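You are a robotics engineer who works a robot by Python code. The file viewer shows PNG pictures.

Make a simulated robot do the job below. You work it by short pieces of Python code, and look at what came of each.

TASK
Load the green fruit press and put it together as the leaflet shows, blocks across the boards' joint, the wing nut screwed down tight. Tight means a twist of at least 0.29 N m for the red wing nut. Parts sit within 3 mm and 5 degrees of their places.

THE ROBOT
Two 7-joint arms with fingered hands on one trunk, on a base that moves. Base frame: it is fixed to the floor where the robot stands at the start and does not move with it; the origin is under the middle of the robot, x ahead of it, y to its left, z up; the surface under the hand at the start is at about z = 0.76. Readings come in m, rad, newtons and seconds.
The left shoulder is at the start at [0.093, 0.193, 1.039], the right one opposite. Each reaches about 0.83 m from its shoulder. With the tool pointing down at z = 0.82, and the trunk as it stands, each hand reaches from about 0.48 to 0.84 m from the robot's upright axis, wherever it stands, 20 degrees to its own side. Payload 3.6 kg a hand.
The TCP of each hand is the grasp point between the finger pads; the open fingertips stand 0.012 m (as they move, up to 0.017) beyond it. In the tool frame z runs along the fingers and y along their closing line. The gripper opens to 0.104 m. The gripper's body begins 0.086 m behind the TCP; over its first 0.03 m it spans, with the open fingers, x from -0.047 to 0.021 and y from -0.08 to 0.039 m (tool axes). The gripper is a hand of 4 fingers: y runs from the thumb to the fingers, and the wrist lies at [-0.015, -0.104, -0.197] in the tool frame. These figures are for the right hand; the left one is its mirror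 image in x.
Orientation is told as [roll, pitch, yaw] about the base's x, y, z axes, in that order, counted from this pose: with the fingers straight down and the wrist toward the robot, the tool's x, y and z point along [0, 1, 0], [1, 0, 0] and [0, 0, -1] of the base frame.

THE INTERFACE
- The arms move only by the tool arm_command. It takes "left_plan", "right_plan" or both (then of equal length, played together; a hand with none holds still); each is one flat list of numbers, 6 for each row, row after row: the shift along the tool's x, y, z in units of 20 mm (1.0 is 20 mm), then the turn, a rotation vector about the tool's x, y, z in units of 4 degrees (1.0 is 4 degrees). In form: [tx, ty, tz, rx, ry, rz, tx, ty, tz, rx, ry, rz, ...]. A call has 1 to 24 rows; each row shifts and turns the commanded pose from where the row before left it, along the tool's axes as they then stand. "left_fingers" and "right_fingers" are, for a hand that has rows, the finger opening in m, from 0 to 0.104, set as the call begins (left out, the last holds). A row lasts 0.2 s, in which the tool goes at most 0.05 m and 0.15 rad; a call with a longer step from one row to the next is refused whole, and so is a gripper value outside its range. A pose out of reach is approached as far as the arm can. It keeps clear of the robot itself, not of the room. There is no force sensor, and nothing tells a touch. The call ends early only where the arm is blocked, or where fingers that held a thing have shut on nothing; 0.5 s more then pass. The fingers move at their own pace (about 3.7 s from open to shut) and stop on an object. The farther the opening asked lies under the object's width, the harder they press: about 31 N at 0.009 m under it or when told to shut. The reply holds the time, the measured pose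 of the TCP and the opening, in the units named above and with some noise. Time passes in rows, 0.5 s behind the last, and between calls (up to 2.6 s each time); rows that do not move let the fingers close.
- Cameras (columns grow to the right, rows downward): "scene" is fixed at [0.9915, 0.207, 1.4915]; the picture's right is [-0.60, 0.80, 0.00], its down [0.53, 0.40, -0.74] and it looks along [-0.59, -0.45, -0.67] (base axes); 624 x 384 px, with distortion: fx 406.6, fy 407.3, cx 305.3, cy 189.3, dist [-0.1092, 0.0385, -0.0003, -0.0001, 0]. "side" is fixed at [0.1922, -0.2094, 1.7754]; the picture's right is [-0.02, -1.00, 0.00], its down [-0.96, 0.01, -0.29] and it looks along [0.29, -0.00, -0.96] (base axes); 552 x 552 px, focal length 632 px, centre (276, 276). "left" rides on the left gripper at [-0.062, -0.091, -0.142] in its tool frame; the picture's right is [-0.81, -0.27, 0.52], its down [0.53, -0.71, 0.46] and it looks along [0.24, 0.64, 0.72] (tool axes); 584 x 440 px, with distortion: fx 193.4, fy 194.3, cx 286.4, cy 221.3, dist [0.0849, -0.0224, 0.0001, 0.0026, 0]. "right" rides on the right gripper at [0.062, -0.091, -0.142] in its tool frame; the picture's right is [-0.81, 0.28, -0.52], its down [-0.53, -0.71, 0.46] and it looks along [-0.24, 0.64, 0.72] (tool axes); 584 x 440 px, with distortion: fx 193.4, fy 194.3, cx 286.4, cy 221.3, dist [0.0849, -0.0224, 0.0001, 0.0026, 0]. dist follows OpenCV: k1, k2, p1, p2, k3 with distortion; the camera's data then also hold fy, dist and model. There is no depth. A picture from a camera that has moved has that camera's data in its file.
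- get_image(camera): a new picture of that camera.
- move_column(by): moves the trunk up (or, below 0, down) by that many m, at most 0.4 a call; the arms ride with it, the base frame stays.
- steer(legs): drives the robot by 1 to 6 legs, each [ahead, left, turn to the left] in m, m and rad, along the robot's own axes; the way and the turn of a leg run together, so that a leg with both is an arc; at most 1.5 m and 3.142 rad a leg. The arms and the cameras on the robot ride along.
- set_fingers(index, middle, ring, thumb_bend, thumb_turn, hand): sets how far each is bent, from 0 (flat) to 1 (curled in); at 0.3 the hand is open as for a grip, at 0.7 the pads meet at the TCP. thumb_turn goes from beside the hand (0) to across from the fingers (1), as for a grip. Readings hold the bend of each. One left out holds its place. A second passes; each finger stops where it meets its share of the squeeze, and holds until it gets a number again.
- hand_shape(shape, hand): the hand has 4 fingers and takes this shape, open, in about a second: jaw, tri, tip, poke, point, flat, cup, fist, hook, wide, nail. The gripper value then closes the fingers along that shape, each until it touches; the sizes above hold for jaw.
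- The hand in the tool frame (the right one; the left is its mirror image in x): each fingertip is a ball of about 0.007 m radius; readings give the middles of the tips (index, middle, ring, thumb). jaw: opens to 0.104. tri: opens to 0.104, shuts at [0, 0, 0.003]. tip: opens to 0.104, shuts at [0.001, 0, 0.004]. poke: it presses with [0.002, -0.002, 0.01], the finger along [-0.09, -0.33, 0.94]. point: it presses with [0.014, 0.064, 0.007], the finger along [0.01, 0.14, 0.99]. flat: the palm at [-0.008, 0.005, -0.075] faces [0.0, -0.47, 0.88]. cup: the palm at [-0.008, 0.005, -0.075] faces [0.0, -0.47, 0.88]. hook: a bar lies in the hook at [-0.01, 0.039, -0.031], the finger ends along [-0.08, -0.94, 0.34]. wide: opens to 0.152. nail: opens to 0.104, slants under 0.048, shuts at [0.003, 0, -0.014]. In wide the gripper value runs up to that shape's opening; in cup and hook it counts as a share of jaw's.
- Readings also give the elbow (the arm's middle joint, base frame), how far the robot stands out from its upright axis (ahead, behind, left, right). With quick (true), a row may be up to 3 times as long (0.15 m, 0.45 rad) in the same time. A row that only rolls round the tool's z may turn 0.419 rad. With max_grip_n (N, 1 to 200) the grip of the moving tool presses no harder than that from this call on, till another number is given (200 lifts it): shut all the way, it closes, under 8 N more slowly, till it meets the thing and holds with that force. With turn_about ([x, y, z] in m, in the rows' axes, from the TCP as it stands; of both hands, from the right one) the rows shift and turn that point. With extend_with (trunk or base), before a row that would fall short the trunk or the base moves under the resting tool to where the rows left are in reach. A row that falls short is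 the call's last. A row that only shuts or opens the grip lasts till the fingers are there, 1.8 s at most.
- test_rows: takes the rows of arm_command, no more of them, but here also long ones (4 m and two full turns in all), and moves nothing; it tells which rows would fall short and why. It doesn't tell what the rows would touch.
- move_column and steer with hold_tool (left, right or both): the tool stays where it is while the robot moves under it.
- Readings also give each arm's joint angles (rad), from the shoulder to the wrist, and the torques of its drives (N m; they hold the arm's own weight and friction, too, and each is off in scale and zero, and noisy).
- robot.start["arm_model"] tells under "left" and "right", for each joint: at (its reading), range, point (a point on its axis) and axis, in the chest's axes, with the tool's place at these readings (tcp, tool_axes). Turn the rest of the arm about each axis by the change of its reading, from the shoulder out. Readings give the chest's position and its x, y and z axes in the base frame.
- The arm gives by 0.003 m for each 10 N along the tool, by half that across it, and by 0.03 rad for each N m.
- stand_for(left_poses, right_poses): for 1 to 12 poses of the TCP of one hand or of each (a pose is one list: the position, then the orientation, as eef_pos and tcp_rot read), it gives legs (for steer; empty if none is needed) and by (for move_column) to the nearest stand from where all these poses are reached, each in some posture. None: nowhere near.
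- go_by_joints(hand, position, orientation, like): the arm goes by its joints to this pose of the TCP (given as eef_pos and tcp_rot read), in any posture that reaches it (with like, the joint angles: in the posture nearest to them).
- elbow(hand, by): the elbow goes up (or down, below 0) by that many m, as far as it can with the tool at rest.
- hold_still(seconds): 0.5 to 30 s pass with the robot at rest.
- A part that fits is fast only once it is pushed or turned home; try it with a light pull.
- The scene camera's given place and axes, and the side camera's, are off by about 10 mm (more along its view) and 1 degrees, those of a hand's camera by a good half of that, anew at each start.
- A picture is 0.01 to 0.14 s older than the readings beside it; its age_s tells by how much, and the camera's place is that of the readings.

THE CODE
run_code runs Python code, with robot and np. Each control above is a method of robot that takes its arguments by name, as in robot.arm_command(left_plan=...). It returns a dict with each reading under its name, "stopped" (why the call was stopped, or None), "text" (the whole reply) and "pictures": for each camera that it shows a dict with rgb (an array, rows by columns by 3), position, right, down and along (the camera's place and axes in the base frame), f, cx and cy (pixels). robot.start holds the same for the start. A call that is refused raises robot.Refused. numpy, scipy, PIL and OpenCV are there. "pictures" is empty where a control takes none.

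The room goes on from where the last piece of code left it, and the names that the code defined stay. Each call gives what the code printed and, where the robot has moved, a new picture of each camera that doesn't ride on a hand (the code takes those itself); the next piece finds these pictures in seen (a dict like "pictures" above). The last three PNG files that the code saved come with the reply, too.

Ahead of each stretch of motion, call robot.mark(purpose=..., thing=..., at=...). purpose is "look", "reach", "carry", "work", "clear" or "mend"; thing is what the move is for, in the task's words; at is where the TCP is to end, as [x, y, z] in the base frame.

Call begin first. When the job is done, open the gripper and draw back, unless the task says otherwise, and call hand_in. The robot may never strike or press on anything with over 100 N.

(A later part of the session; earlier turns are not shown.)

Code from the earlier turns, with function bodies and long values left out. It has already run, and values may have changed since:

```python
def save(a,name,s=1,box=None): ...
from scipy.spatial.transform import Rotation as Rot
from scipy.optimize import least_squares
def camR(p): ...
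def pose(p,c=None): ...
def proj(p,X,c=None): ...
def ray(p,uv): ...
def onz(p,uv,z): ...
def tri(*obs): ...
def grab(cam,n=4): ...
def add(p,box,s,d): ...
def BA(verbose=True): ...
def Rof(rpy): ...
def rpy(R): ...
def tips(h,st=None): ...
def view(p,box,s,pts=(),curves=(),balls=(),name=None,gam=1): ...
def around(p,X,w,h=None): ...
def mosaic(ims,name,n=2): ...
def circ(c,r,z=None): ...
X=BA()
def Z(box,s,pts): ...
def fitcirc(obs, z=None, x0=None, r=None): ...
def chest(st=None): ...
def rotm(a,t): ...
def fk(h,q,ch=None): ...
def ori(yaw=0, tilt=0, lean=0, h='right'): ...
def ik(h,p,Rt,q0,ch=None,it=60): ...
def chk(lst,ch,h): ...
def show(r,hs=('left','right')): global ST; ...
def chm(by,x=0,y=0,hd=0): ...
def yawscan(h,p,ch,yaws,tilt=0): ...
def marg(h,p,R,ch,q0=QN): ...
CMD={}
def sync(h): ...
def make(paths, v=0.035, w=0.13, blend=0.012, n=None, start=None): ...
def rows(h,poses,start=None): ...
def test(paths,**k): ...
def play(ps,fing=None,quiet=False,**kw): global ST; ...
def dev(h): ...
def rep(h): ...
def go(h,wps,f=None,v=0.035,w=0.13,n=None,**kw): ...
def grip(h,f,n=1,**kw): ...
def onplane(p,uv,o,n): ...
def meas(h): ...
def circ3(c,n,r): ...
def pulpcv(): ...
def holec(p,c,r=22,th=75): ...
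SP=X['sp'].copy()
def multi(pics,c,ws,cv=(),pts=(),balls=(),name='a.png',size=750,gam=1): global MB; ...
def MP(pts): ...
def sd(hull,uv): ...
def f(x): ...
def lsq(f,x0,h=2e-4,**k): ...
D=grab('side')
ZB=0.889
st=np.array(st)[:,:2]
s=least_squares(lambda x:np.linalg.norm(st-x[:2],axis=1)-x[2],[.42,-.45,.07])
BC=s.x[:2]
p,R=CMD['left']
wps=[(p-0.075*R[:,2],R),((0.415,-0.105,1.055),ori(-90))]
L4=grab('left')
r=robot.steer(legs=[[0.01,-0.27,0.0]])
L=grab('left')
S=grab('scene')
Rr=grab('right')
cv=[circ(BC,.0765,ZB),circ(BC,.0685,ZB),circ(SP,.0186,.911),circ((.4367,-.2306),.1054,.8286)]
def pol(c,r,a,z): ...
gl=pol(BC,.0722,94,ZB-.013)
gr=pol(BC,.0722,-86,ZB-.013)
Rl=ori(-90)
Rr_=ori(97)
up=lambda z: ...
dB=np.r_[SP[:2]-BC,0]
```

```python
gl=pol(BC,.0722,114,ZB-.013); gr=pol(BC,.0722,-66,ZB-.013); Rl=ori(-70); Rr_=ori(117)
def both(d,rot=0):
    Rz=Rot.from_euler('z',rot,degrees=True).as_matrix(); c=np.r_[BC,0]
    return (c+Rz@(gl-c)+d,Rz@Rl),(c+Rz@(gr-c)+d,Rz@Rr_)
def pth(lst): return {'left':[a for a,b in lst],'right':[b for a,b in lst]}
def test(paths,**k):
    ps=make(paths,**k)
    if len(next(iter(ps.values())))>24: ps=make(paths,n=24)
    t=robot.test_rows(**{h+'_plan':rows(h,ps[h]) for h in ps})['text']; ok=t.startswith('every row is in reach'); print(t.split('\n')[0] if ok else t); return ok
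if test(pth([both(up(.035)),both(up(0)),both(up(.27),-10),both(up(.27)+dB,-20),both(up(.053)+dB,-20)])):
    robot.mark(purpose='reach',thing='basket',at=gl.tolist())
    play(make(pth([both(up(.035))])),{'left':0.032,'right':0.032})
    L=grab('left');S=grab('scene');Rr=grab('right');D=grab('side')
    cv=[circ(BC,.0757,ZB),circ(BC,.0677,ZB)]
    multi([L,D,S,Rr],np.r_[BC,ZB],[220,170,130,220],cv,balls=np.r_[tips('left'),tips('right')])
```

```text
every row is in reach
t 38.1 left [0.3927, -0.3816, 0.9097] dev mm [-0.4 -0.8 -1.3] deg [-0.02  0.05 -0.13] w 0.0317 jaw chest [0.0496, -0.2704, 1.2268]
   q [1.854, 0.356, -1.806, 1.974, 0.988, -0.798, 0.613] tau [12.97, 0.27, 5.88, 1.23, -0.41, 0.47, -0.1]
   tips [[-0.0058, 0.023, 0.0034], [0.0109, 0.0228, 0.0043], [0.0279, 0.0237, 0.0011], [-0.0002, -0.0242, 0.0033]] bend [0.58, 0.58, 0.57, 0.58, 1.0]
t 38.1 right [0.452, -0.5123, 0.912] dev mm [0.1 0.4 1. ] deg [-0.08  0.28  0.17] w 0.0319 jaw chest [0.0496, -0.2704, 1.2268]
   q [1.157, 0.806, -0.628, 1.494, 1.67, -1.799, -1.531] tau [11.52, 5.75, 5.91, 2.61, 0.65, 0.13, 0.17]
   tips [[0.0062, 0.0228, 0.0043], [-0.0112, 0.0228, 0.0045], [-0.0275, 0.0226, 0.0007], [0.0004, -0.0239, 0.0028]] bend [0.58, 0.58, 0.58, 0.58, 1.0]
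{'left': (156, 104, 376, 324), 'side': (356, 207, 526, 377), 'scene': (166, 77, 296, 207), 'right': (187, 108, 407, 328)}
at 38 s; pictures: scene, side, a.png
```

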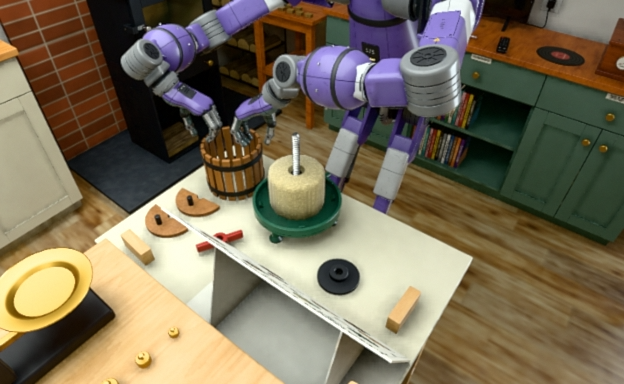

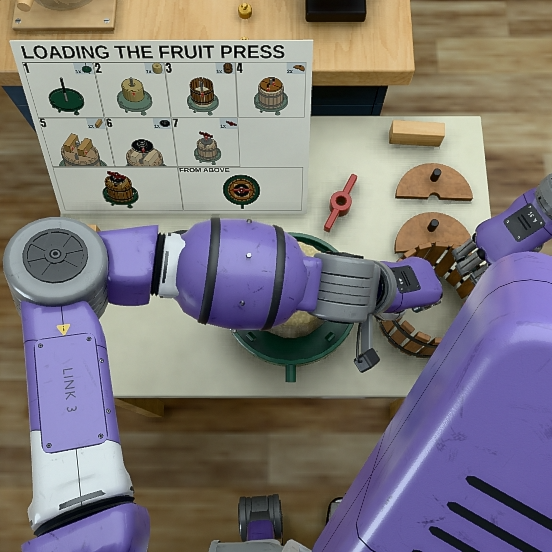

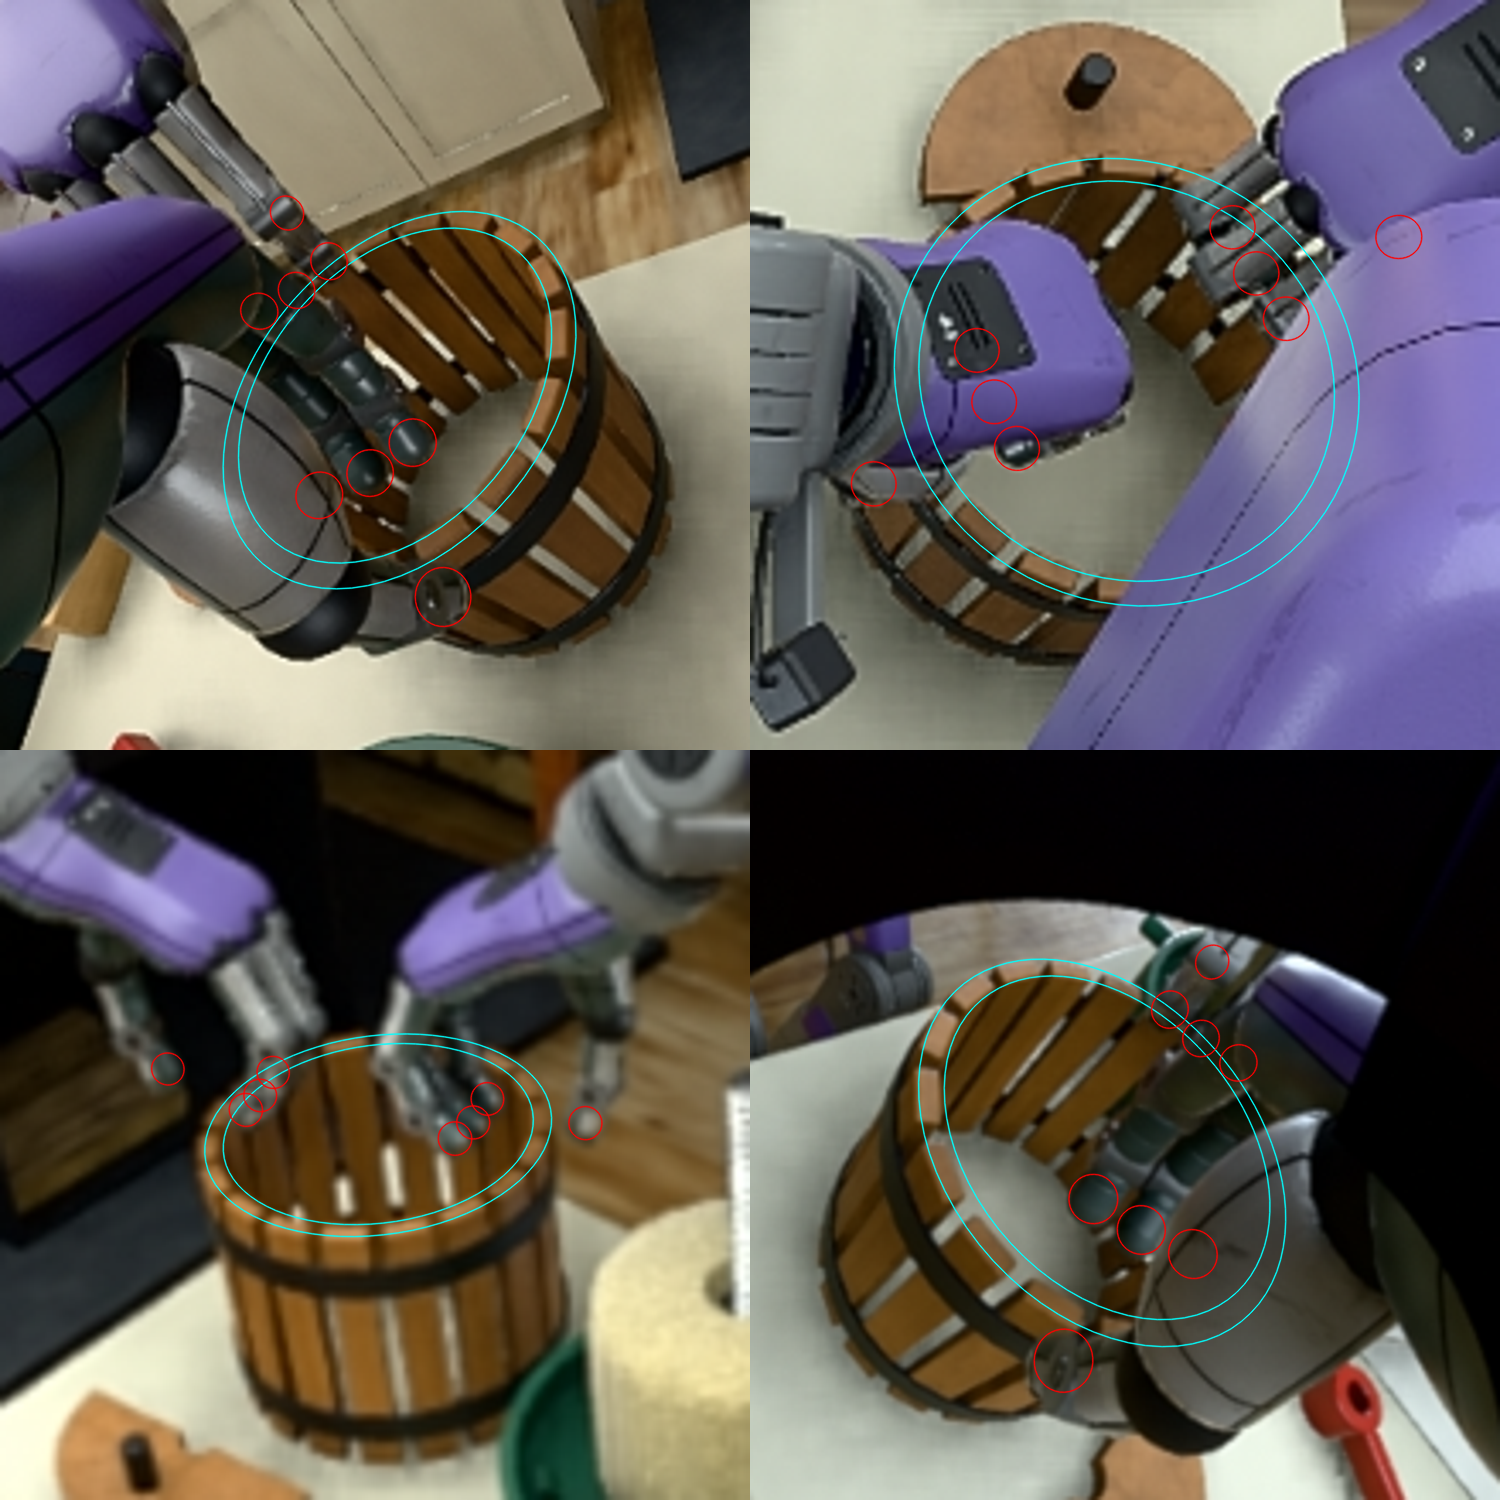

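```python
play(make(pth([both(up(0))]),v=0.018),quiet=True)
play({h:[CMD[h]] for h in CMD},{'left':0.0,'right':0.0},max_grip_n=18)
L=grab('left');S=grab('scene');Rr=grab('right');D=grab('side')
multi([L,D,S,Rr],np.r_[BC,ZB],[220,170,130,220],cv,balls=np.r_[tips('left'),tips('right')])
```

```text
t 41.1 left [0.394, -0.3813, 0.8742] dev mm [ 0.9 -0.5 -1.8] deg [ 0.07 -0.03 -0.24] w 0.0064 jaw chest [0.0497, -0.2704, 1.2268]
   q [1.777, 0.347, -1.833, 1.922, 0.909, -0.761, 0.602] tau [14.55, 0.48, 5.54, 1.42, -0.12, 0.37, -0.09]
   tips [[-0.0048, 0.009, 0.0045], [0.0115, 0.0086, 0.0045], [0.0265, 0.0112, 0.0005], [0.0003, -0.0107, 0.0019]] bend [0.7, 0.69, 0.67, 0.67, 1.0]
t 41.1 right [0.4516, -0.5119, 0.8762] dev mm [-0.3  0.8  0.2] deg [-0.08  0.28  0.17] w 0.007 jaw chest [0.0497, -0.2704, 1.2268]
   q [1.112, 0.785, -0.646, 1.443, 1.627, -1.751, -1.6] tau [12.84, 5.52, 5.68, 2.1, 0.58, -0.04, 0.16]
   tips [[0.0058, 0.0088, 0.0024], [-0.0105, 0.0096, 0.004], [-0.0267, 0.0135, 0.0003], [0.0006, -0.0113, 0.0017]] bend [0.69, 0.69, 0.66, 0.67, 1.0]
{'left': (138, 89, 358, 309), 'side': (356, 207, 526, 377), 'scene': (166, 77, 296, 207), 'right': (207, 93, 427, 313)}
at 41 s; pictures: scene, side, a.png
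```

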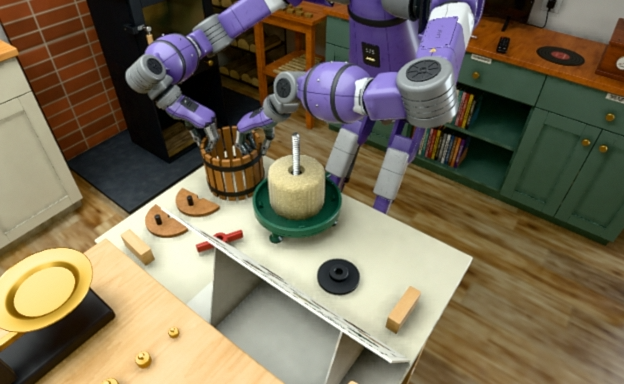

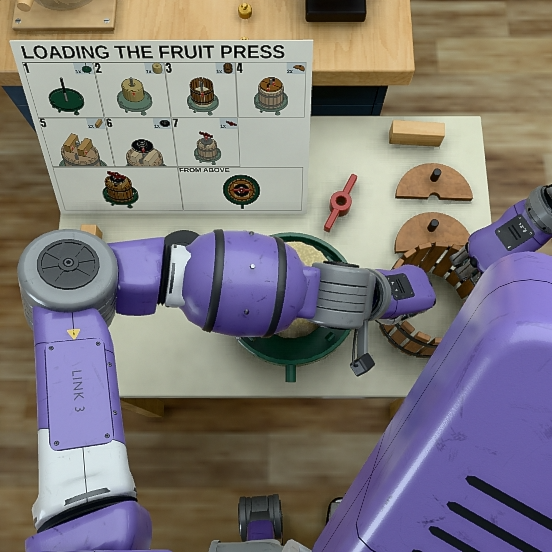

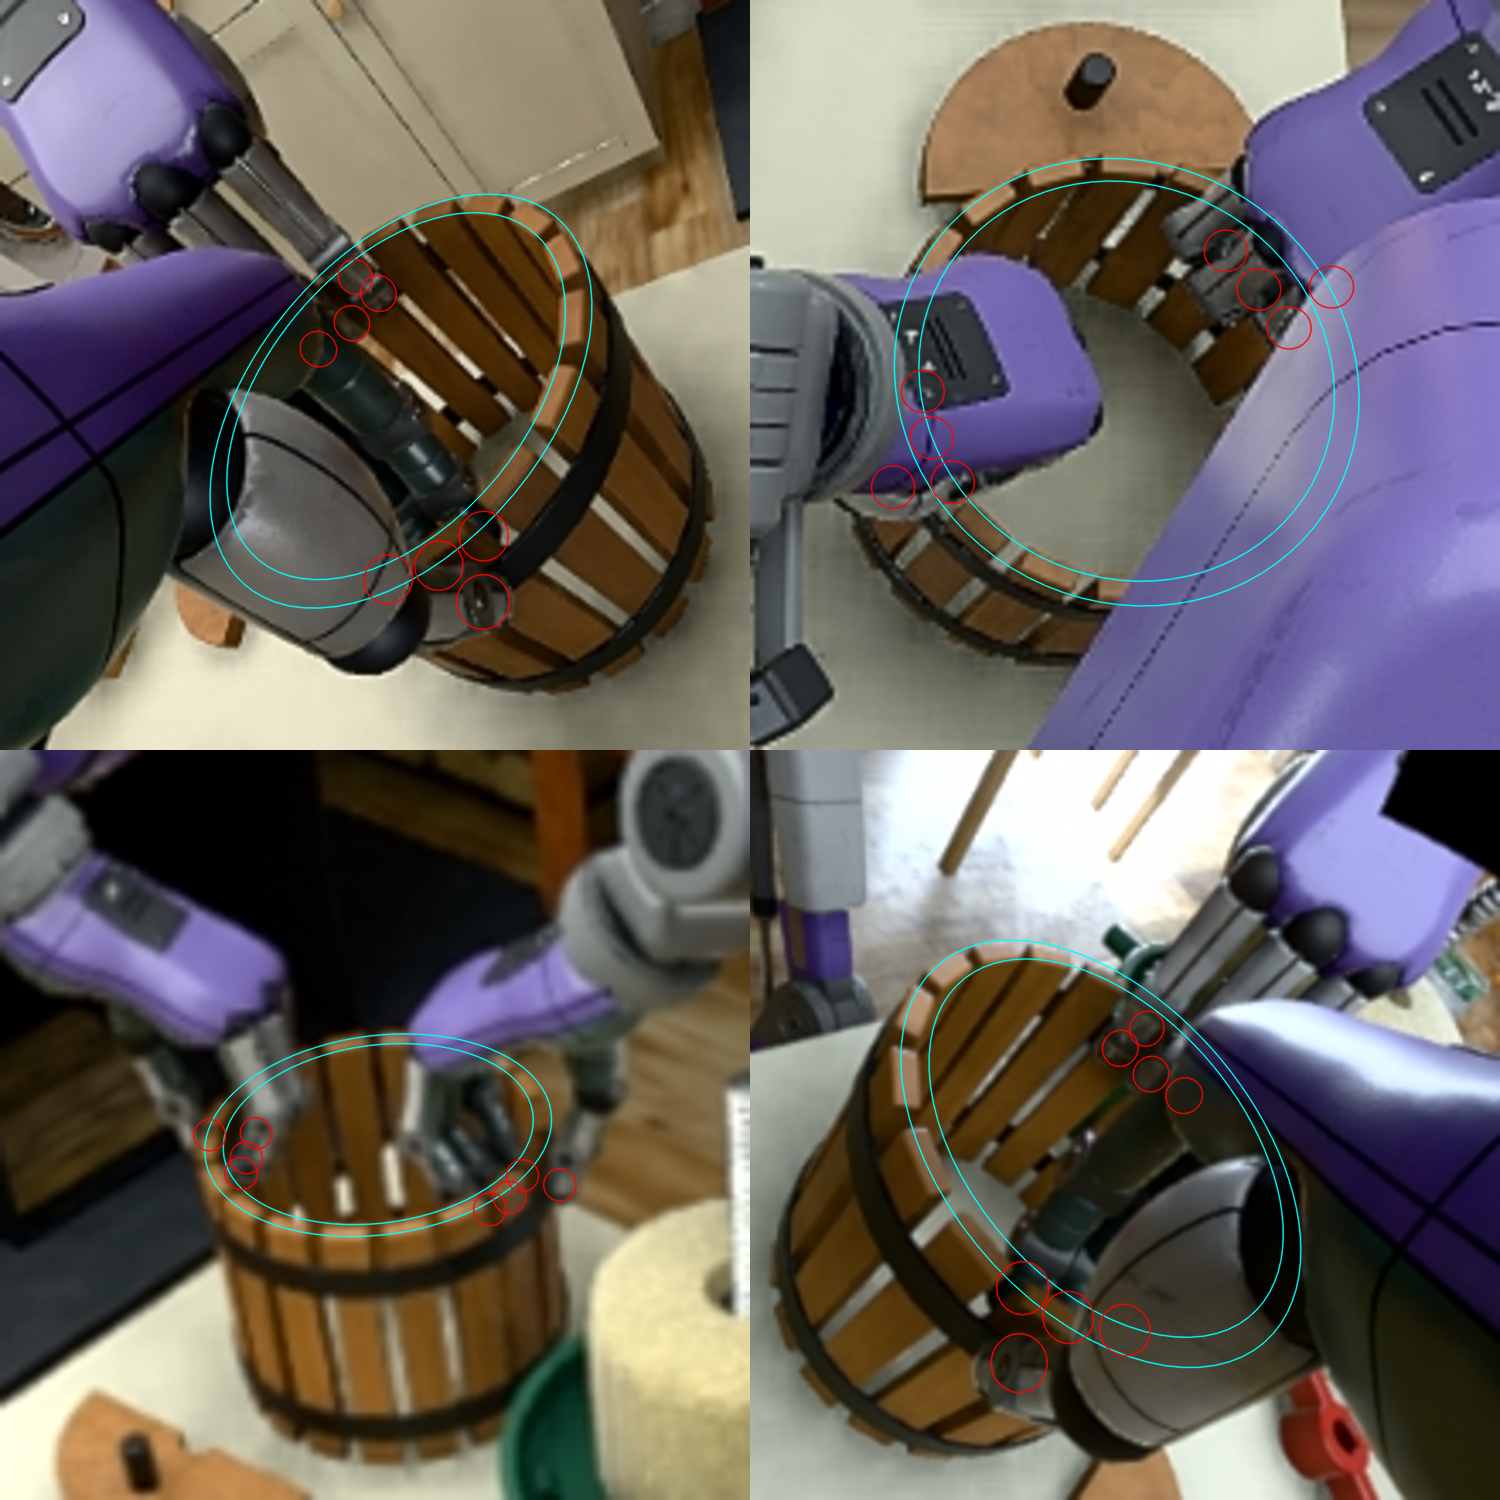

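```python
dB=np.r_[SP[:2]-BC,0]+[0.0002,-0.0004,0]
P_=pth([both(up(.03)),both(up(.18)+0.2*dB,-9),both(up(.272)+0.5*dB,-16),both(up(.272)+0.8*dB,-21),both(up(.225)+dB,-23.7),both(up(.168)+dB,-23.7)])
if test(P_):
    robot.mark(purpose='carry',thing='basket',at=both(up(.053)+dB,-23.7)[0][0].tolist())
    play(make(P_,v=[0.015,0.028,0.028,0.025,0.022,0.018]))
    L=grab('left');S=grab('scene');Rr=grab('right');D=grab('side')
    c=BC+dB[:2]; cv=[circ(c,.0757,ZB+.168),circ(c,.0677,ZB+.168),circ(c,.0757,.759+.168)]
    multi([L,D,S,Rr],np.r_[c,ZB+.11],[220,190,150,220],cv)
```

```text
every row is in reach
t 46.1 left [0.4349, -0.1591, 1.0431] dev mm [-1.  -0.6 -0.9] deg [ 0.29 -0.02  0.19] w 0.0055 jaw chest [0.0499, -0.2704, 1.2271]
   q [1.976, 0.97, -1.494, 1.932, 2.014, -1.147, -0.747] tau [13.18, 1.59, 6.11, -0.83, 0.24, 0.14, 0.05]
   tips [[-0.0041, 0.0078, 0.0037], [0.0115, 0.0086, 0.0045], [0.0274, 0.0117, 0.0005], [0.0003, -0.0108, 0.0034]] bend [0.7, 0.69, 0.67, 0.67, 1.0]
t 46.1 right [0.4377, -0.3028, 1.0451] dev mm [1.  0.1 1.1] deg [-0.08  0.34  0.21] w 0.0052 jaw chest [0.0499, -0.2704, 1.2271]
   q [1.504, 0.595, -0.867, 1.897, 1.618, -1.504, -0.468] tau [13.95, 1.84, 7.12, 0.91, 0.31, 0.37, 0.22]
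   tips [[0.0048, 0.0089, 0.0042], [-0.0118, 0.0085, 0.0041], [-0.0279, 0.0131, -0.0001], [0.0002, -0.0106, 0.0032]] bend [0.69, 0.68, 0.66, 0.67, 1.0]
{'left': (165, 112, 385, 332), 'side': (197, 167, 387, 357), 'scene': (220, 62, 370, 212), 'right': (177, 118, 397, 338)}
at 46 s; pictures: scene, side, a.png
```

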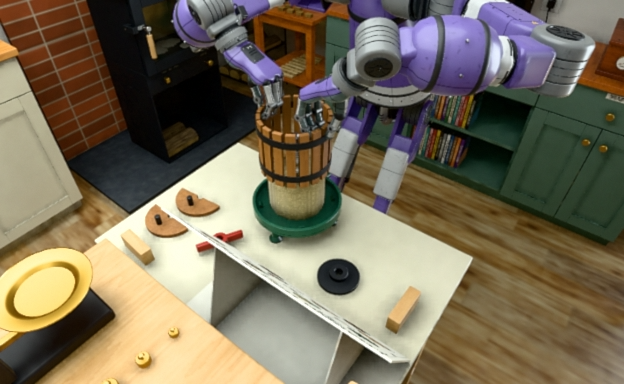

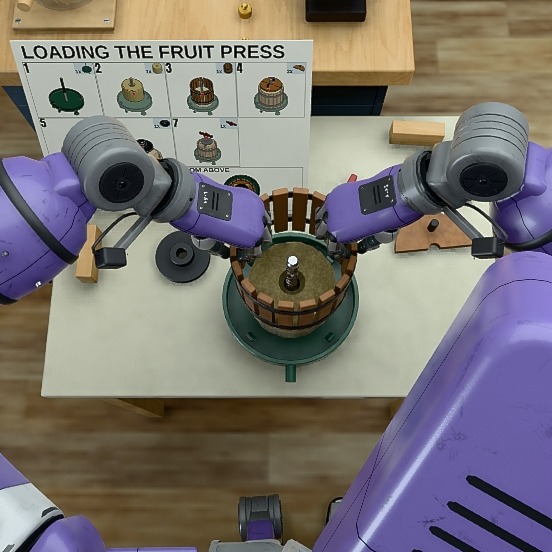

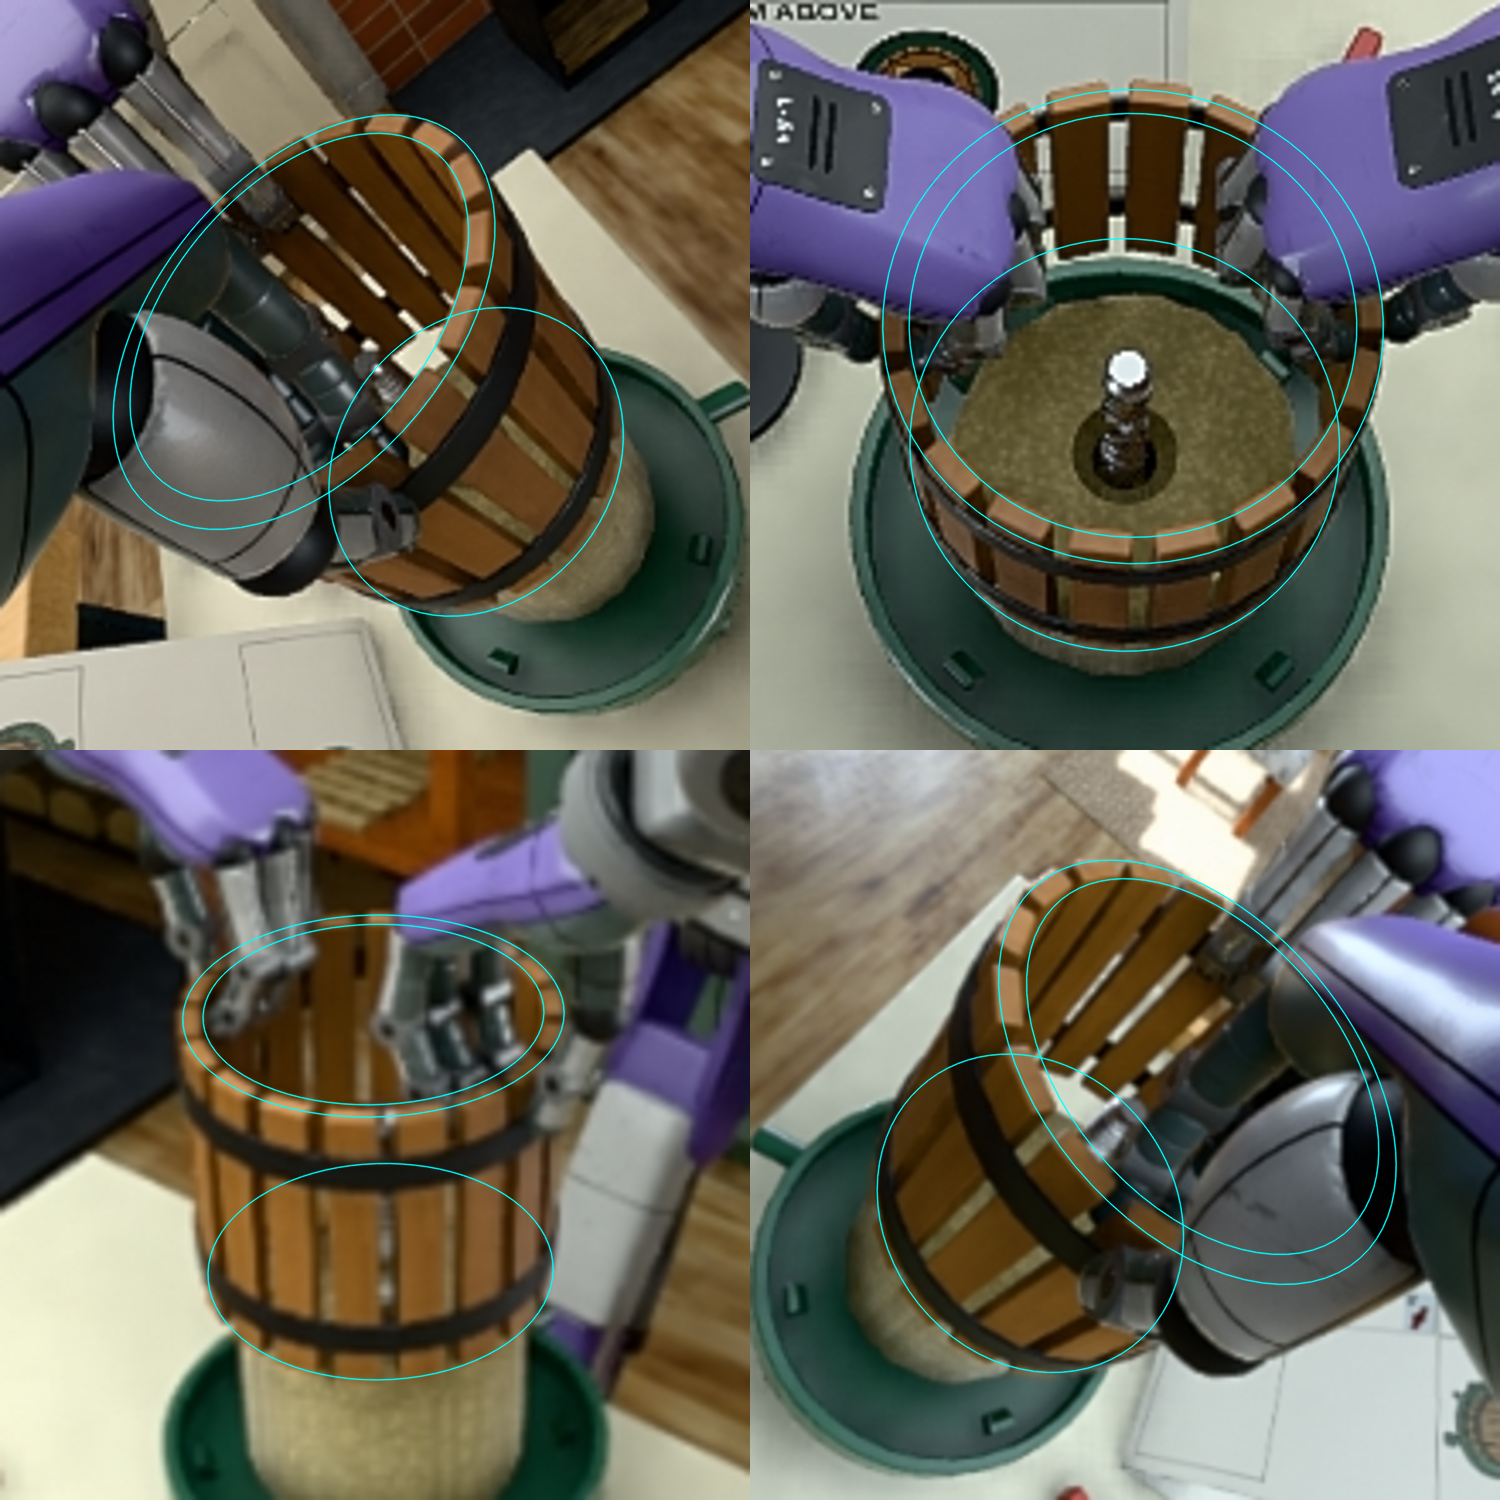

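```python
dB2=dB+[-0.0013,0,0]
play(make(pth([both(up(.14)+dB2,-24.5),both(up(.069)+dB2,-24.5)]),v=[0.01,0.014]))
L=grab('left');S=grab('scene');Rr=grab('right');D=grab('side')
c=SP[:2]; cv=[circ(c,.0757,ZB+.069),circ(c,.0677,ZB+.069),circ(c,.0757,.759+.069)]
multi([L,D,S,Rr],np.r_[c,ZB+.01],[220,160,130,220],cv)
```

```text
t 48.5 left [0.4356, -0.1607, 0.9447] dev mm [-0.  -2.2 -0.3] deg [ 0.23 -0.02  0.13] w 0.0055 jaw chest [0.0499, -0.2708, 1.2251]
   q [1.808, 0.955, -1.59, 1.897, 1.899, -0.984, -0.866] tau [13.45, 2.59, 6.67, 0.59, 0.36, 0.29, 0.04]
   tips [[-0.0041, 0.0078, 0.0037], [0.0115, 0.0086, 0.0045], [0.0274, 0.0117, 0.0005], [0.0003, -0.0108, 0.0034]] bend [0.7, 0.69, 0.67, 0.67, 1.0]
t 48.5 right [0.4343, -0.3033, 0.9455] dev mm [-0.1 -0.4  0.5] deg [0.15 0.52 0.09] w 0.0062 jaw chest [0.0499, -0.2708, 1.2251]
   q [1.306, 0.627, -0.937, 1.887, 1.466, -1.354, -0.588] tau [13.49, 1.88, 6.56, 2.75, 0.45, 0.52, 0.27]
   tips [[0.0062, 0.0085, 0.0041], [-0.0106, 0.0086, 0.0031], [-0.0279, 0.0131, -0.0001], [0.0002, -0.0106, 0.0032]] bend [0.69, 0.69, 0.66, 0.67, 1.0]
{'left': (165, 113, 385, 333), 'side': (211, 203, 371, 363), 'scene': (231, 109, 361, 239), 'right': (179, 117, 399, 337)}
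at 49 s; pictures: scene, side, a.png
```

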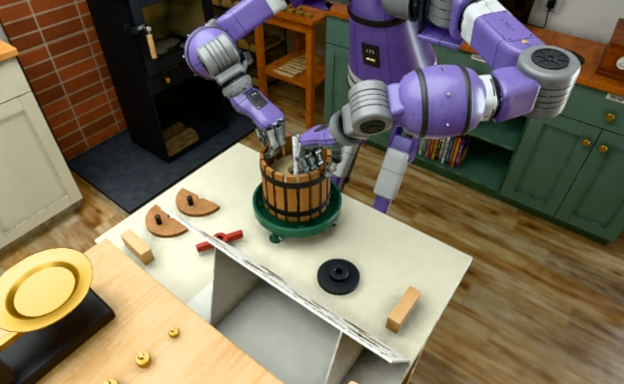

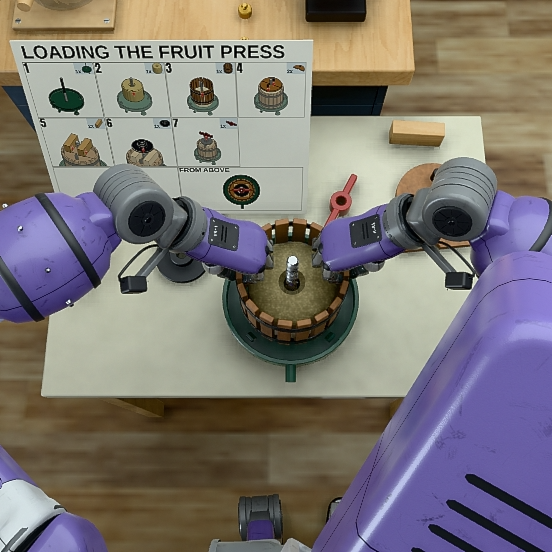

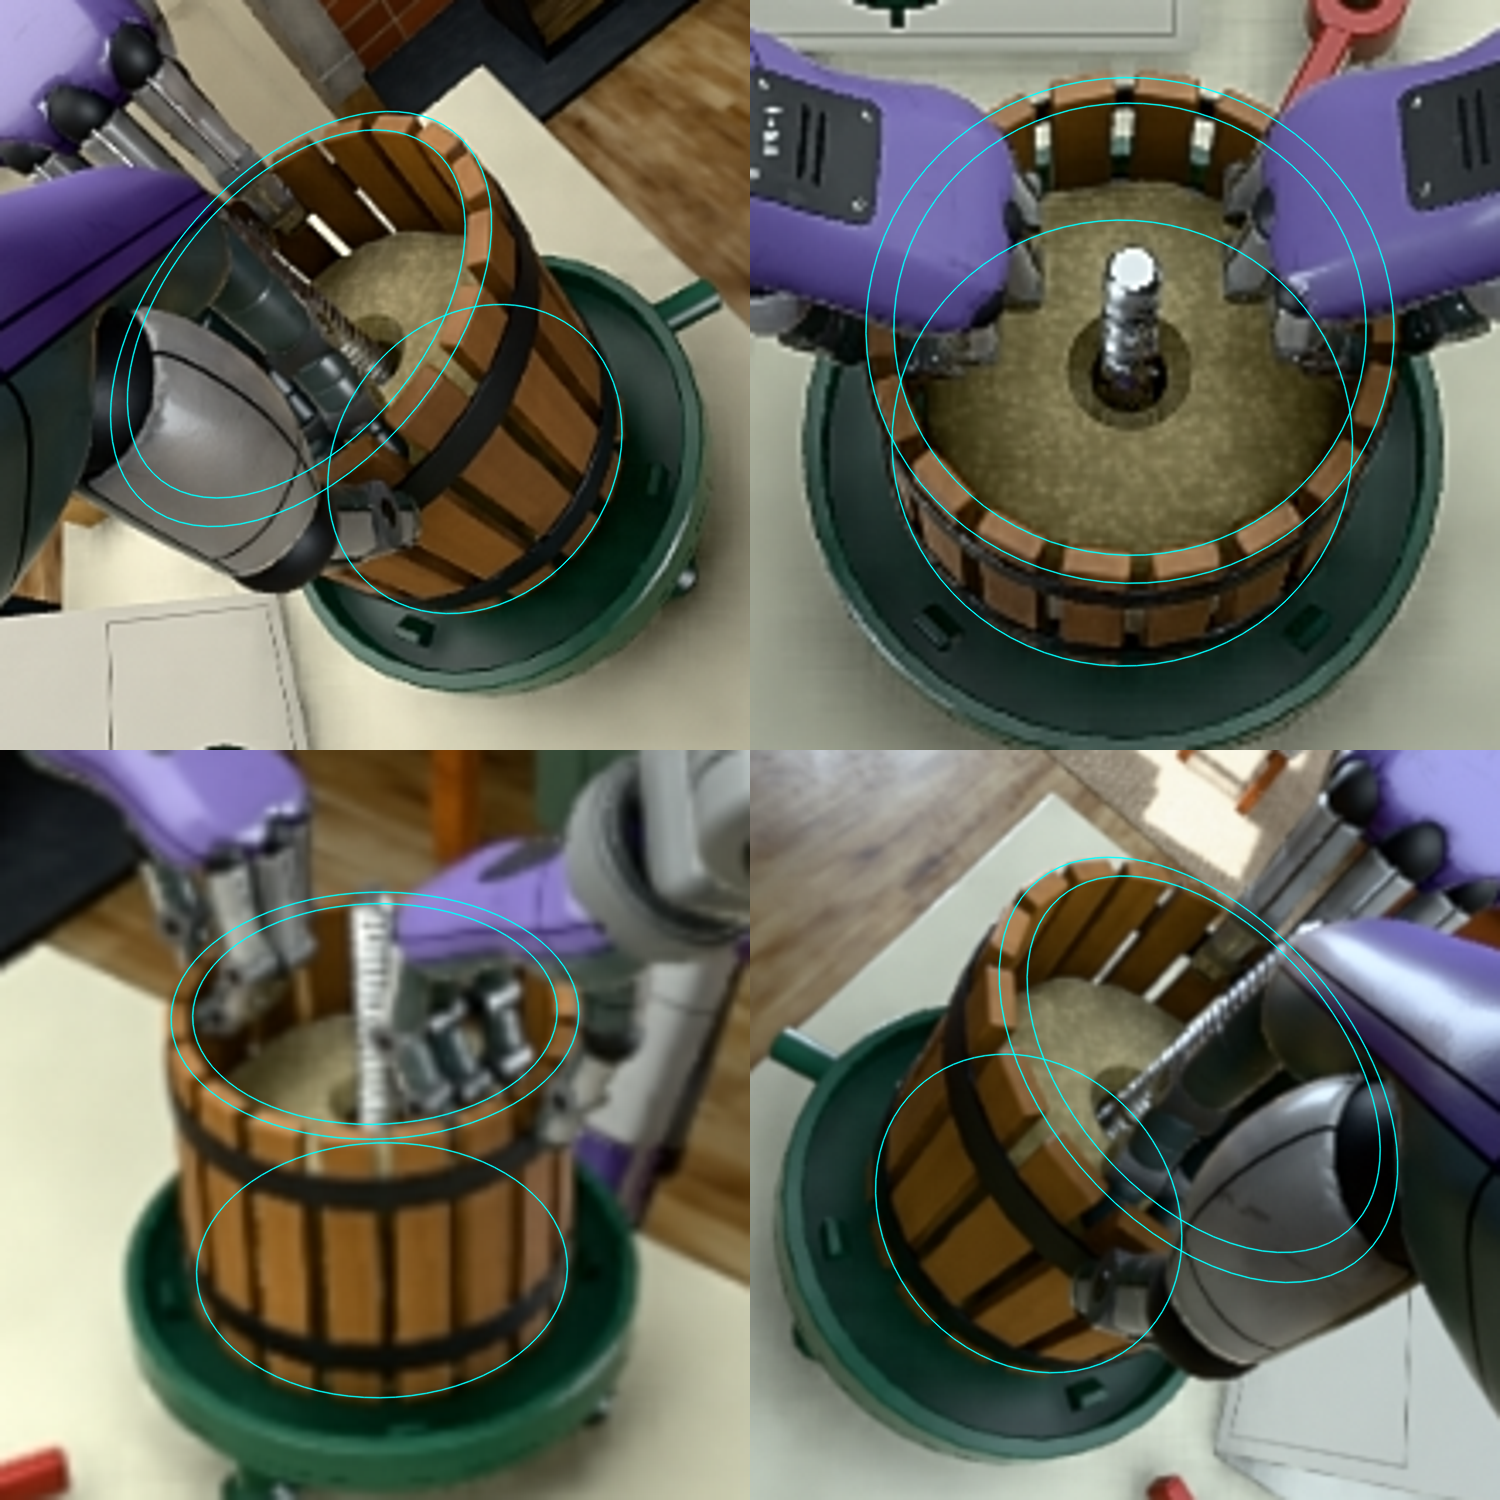

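```python
dB2=dB+[-0.0016,0.0008,0]
play(make(pth([both(up(.051)+dB2,-24.5)]),v=0.007))
a=(dev('left')[0][2]+dev('right')[0][2])/2; print('mean dz',a)
if a<3.5:
    robot.mark(purpose='clear',thing='basket',at=(CMD['left'][0]+up(.04)).tolist())
    play({h:[CMD[h]] for h in CMD},{'left':0.02,'right':0.02})
L=grab('left');S=grab('scene');Rr=grab('right');D=grab('side')
cv=[circ(c,.0757,ZB+.053),circ(c,.0677,ZB+.053),circ(c,.0757,.759+.053)]
multi([L,D,S,Rr],np.r_[c,ZB],[220,160,130,220],cv)
```

```text
t 50.0 left [0.4349, -0.1594, 0.9274] dev mm [-0.4 -1.7  0.4] deg [ 0.11 -0.07  0.25] w 0.0055 jaw chest [0.0487, -0.271, 1.2245]
   q [1.772, 0.949, -1.595, 1.885, 1.878, -0.958, -0.885] tau [12.34, 2.0, 4.79, 0.77, 0.13, -0.06, 0.02]
   tips [[-0.0049, 0.0083, 0.0042], [0.0115, 0.0086, 0.0045], [0.0274, 0.0117, 0.0005], [0.0003, -0.0108, 0.0034]] bend [0.7, 0.69, 0.67, 0.67, 1.0]
t 50.0 right [0.4353, -0.3029, 0.9287] dev mm [ 1.2 -0.8  1.7] deg [0.15 0.47 0.26] w 0.006 jaw chest [0.0487, -0.271, 1.2245]
   q [1.279, 0.623, -0.949, 1.871, 1.445, -1.33, -0.613] tau [12.11, 2.18, 5.93, 1.74, 0.21, 0.37, 0.2]
   tips [[0.0062, 0.0085, 0.0041], [-0.0106, 0.0086, 0.0031], [-0.0279, 0.0131, -0.0001], [0.0002, -0.0106, 0.0032]] bend [0.69, 0.7, 0.66, 0.67, 1.0]
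mean dz 1.0499999999999399
t 51.4 left [0.4346, -0.1589, 0.9255] dev mm [-0.7 -1.2 -1.5] deg [ 0.11 -0.07  0.25] w 0.0199 jaw chest [0.0491, -0.271, 1.2244]
   q [1.768, 0.949, -1.597, 1.885, 1.876, -0.955, -0.887] tau [12.72, 1.35, 5.59, 0.99, 0.36, 0.19, -0.08]
   tips [[-0.006, 0.0176, 0.004], [0.0112, 0.0168, 0.0041], [0.0285, 0.018, 0.0006], [-0.0003, -0.0176, 0.0031]] bend [0.63, 0.62, 0.62, 0.62, 1.0]
t 51.4 right [0.4353, -0.3011, 0.927] dev mm [1.2 1.  0. ] deg [0.1  0.35 0.03] w 0.0202 jaw chest [0.0491, -0.271, 1.2244]
   q [1.274, 0.625, -0.951, 1.873, 1.44, -1.326, -0.613] tau [12.1, 0.45, 6.21, 2.76, 0.54, 0.55, 0.17]
   tips [[0.0059, 0.0167, 0.0044], [-0.0101, 0.016, 0.0034], [-0.0281, 0.0185, 0.0003], [0.0002, -0.0179, 0.0025]] bend [0.63, 0.63, 0.62, 0.62, 1.0]
{'left': (162, 110, 382, 330), 'side': (211, 205, 371, 365), 'scene': (231, 113, 361, 243), 'right': (182, 115, 402, 335)}
at 51 s; pictures: scene, side, a.png
```

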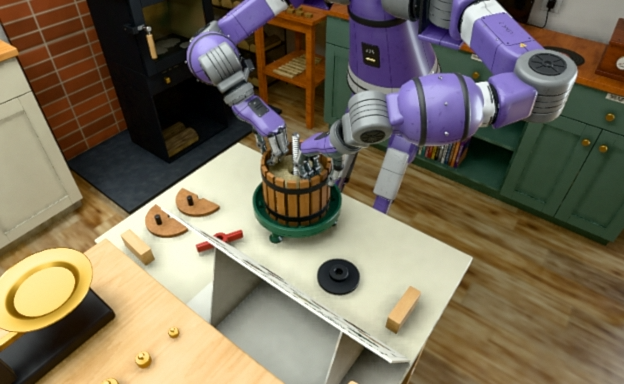

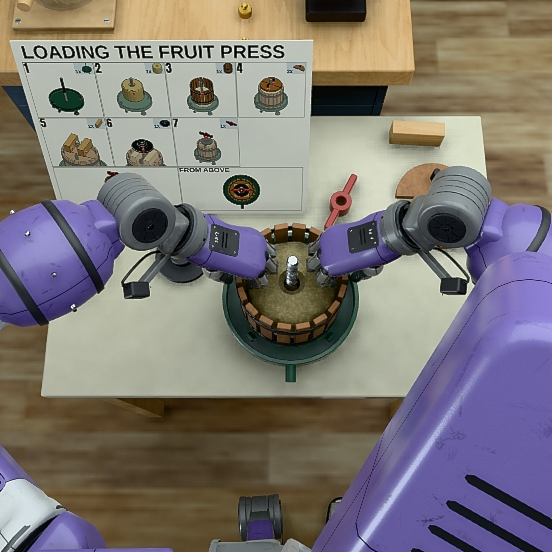

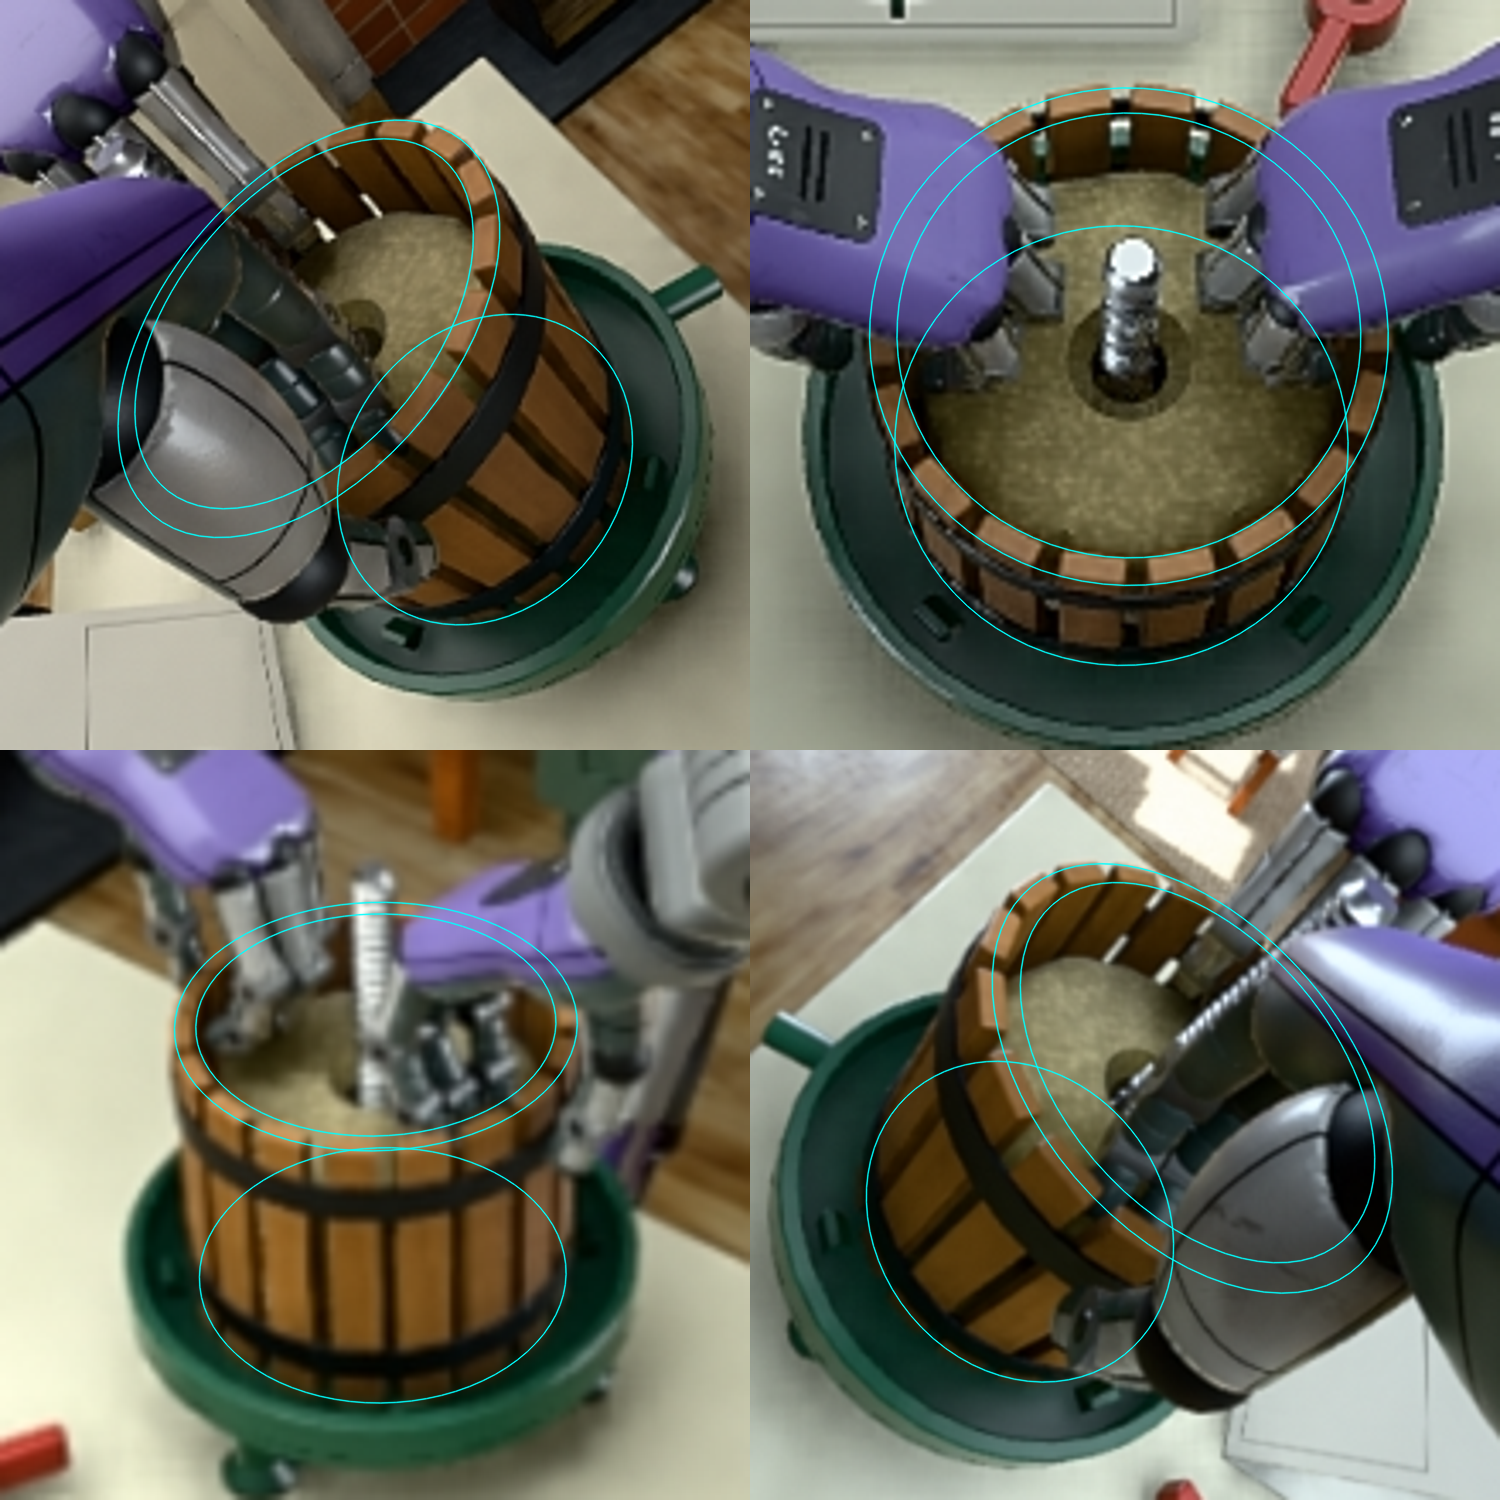

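```python
pl_,pr_=CMD['left'][0],CMD['right'][0]
CMD['left']=(pl_+[0,-.001,-.001],CMD['left'][1]); CMD['right']=(pr_+[.0005,.0003,.0005],Rot.from_rotvec(np.radians([0,.3,.15])).as_matrix()@CMD['right'][1])
pl_,pr_=CMD['left'][0],CMD['right'][0]
P_={'left':[(pl_+up(.045),None),((0.47,-0.02,1.0),ori(-70))],'right':[(pr_+up(.045),None),((0.51,-0.43,0.965),ori(112,6))]}
if test(P_):
    robot.mark(purpose='clear',thing='basket',at=[0.51,-0.43,0.965])
    play(make(P_,v=[0.02,0.035]))
    robot.mark(purpose='reach',thing='half board',at=[0.5655,-0.4716,0.789])
    r=robot.hand_shape(shape='tri',hand='right'); ST=r; rep('right')
    L=grab('left');Rr=grab('right');D=grab('side');S=grab('scene')
    save(L['rgb'],'a.png',2); view(Rr,(0,0,584,440),2,pts=[X[k] for k in X],name='b.png')
```

```text
every row is in reach
t 53.7 left [0.4691, -0.0196, 1.0007] dev mm [-0.9  0.4  0.7] deg [-0.02  0.05 -0.07] w 0.0202 jaw chest [0.049, -0.2711, 1.2246]
   q [1.862, 1.271, -1.487, 1.829, 1.969, -1.058, -0.787] tau [11.04, 1.76, 5.78, -0.05, 0.36, 0.29, -0.09]
   tips [[-0.006, 0.0176, 0.004], [0.0112, 0.0168, 0.0041], [0.0285, 0.018, 0.0006], [-0.0003, -0.0176, 0.0031]] bend [0.63, 0.62, 0.62, 0.62, 1.0]
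t 53.7 right [0.5105, -0.4312, 0.9653] dev mm [ 0.5 -1.2  0.3] deg [ 0.36 -0.27 -0.27] w 0.0202 jaw chest [0.049, -0.2711, 1.2246]
   q [1.501, 0.6, -0.887, 1.269, 1.735, -1.773, -1.297] tau [15.57, 2.03, 5.59, 2.59, 0.65, 0.13, 0.17]
   tips [[0.0059, 0.0167, 0.0044], [-0.0101, 0.016, 0.0034], [-0.0281, 0.0185, 0.0003], [0.0002, -0.0179, 0.0025]] bend [0.62, 0.63, 0.62, 0.62, 1.0]
t 54.6 right [0.5105, -0.4311, 0.9654] dev mm [ 0.5 -1.1  0.4] deg [ 0.23 -0.57 -0.39] w 0.0968 tri chest [0.049, -0.271, 1.2246]
   q [1.501, 0.6, -0.887, 1.271, 1.735, -1.772, -1.295] tau [15.18, 1.43, 5.42, 2.06, 0.74, 0.12, 0.11]
   tips [[0.0078, 0.0578, 0.0027], [-0.009, 0.0579, 0.0043], [-0.0245, -0.0081, -0.051], [0.0003, -0.0584, 0.0018]] bend [0.31, 0.31, 0.92, 0.33, 0.97]
at 55 s; pictures: scene, side, a.png, b.png
```

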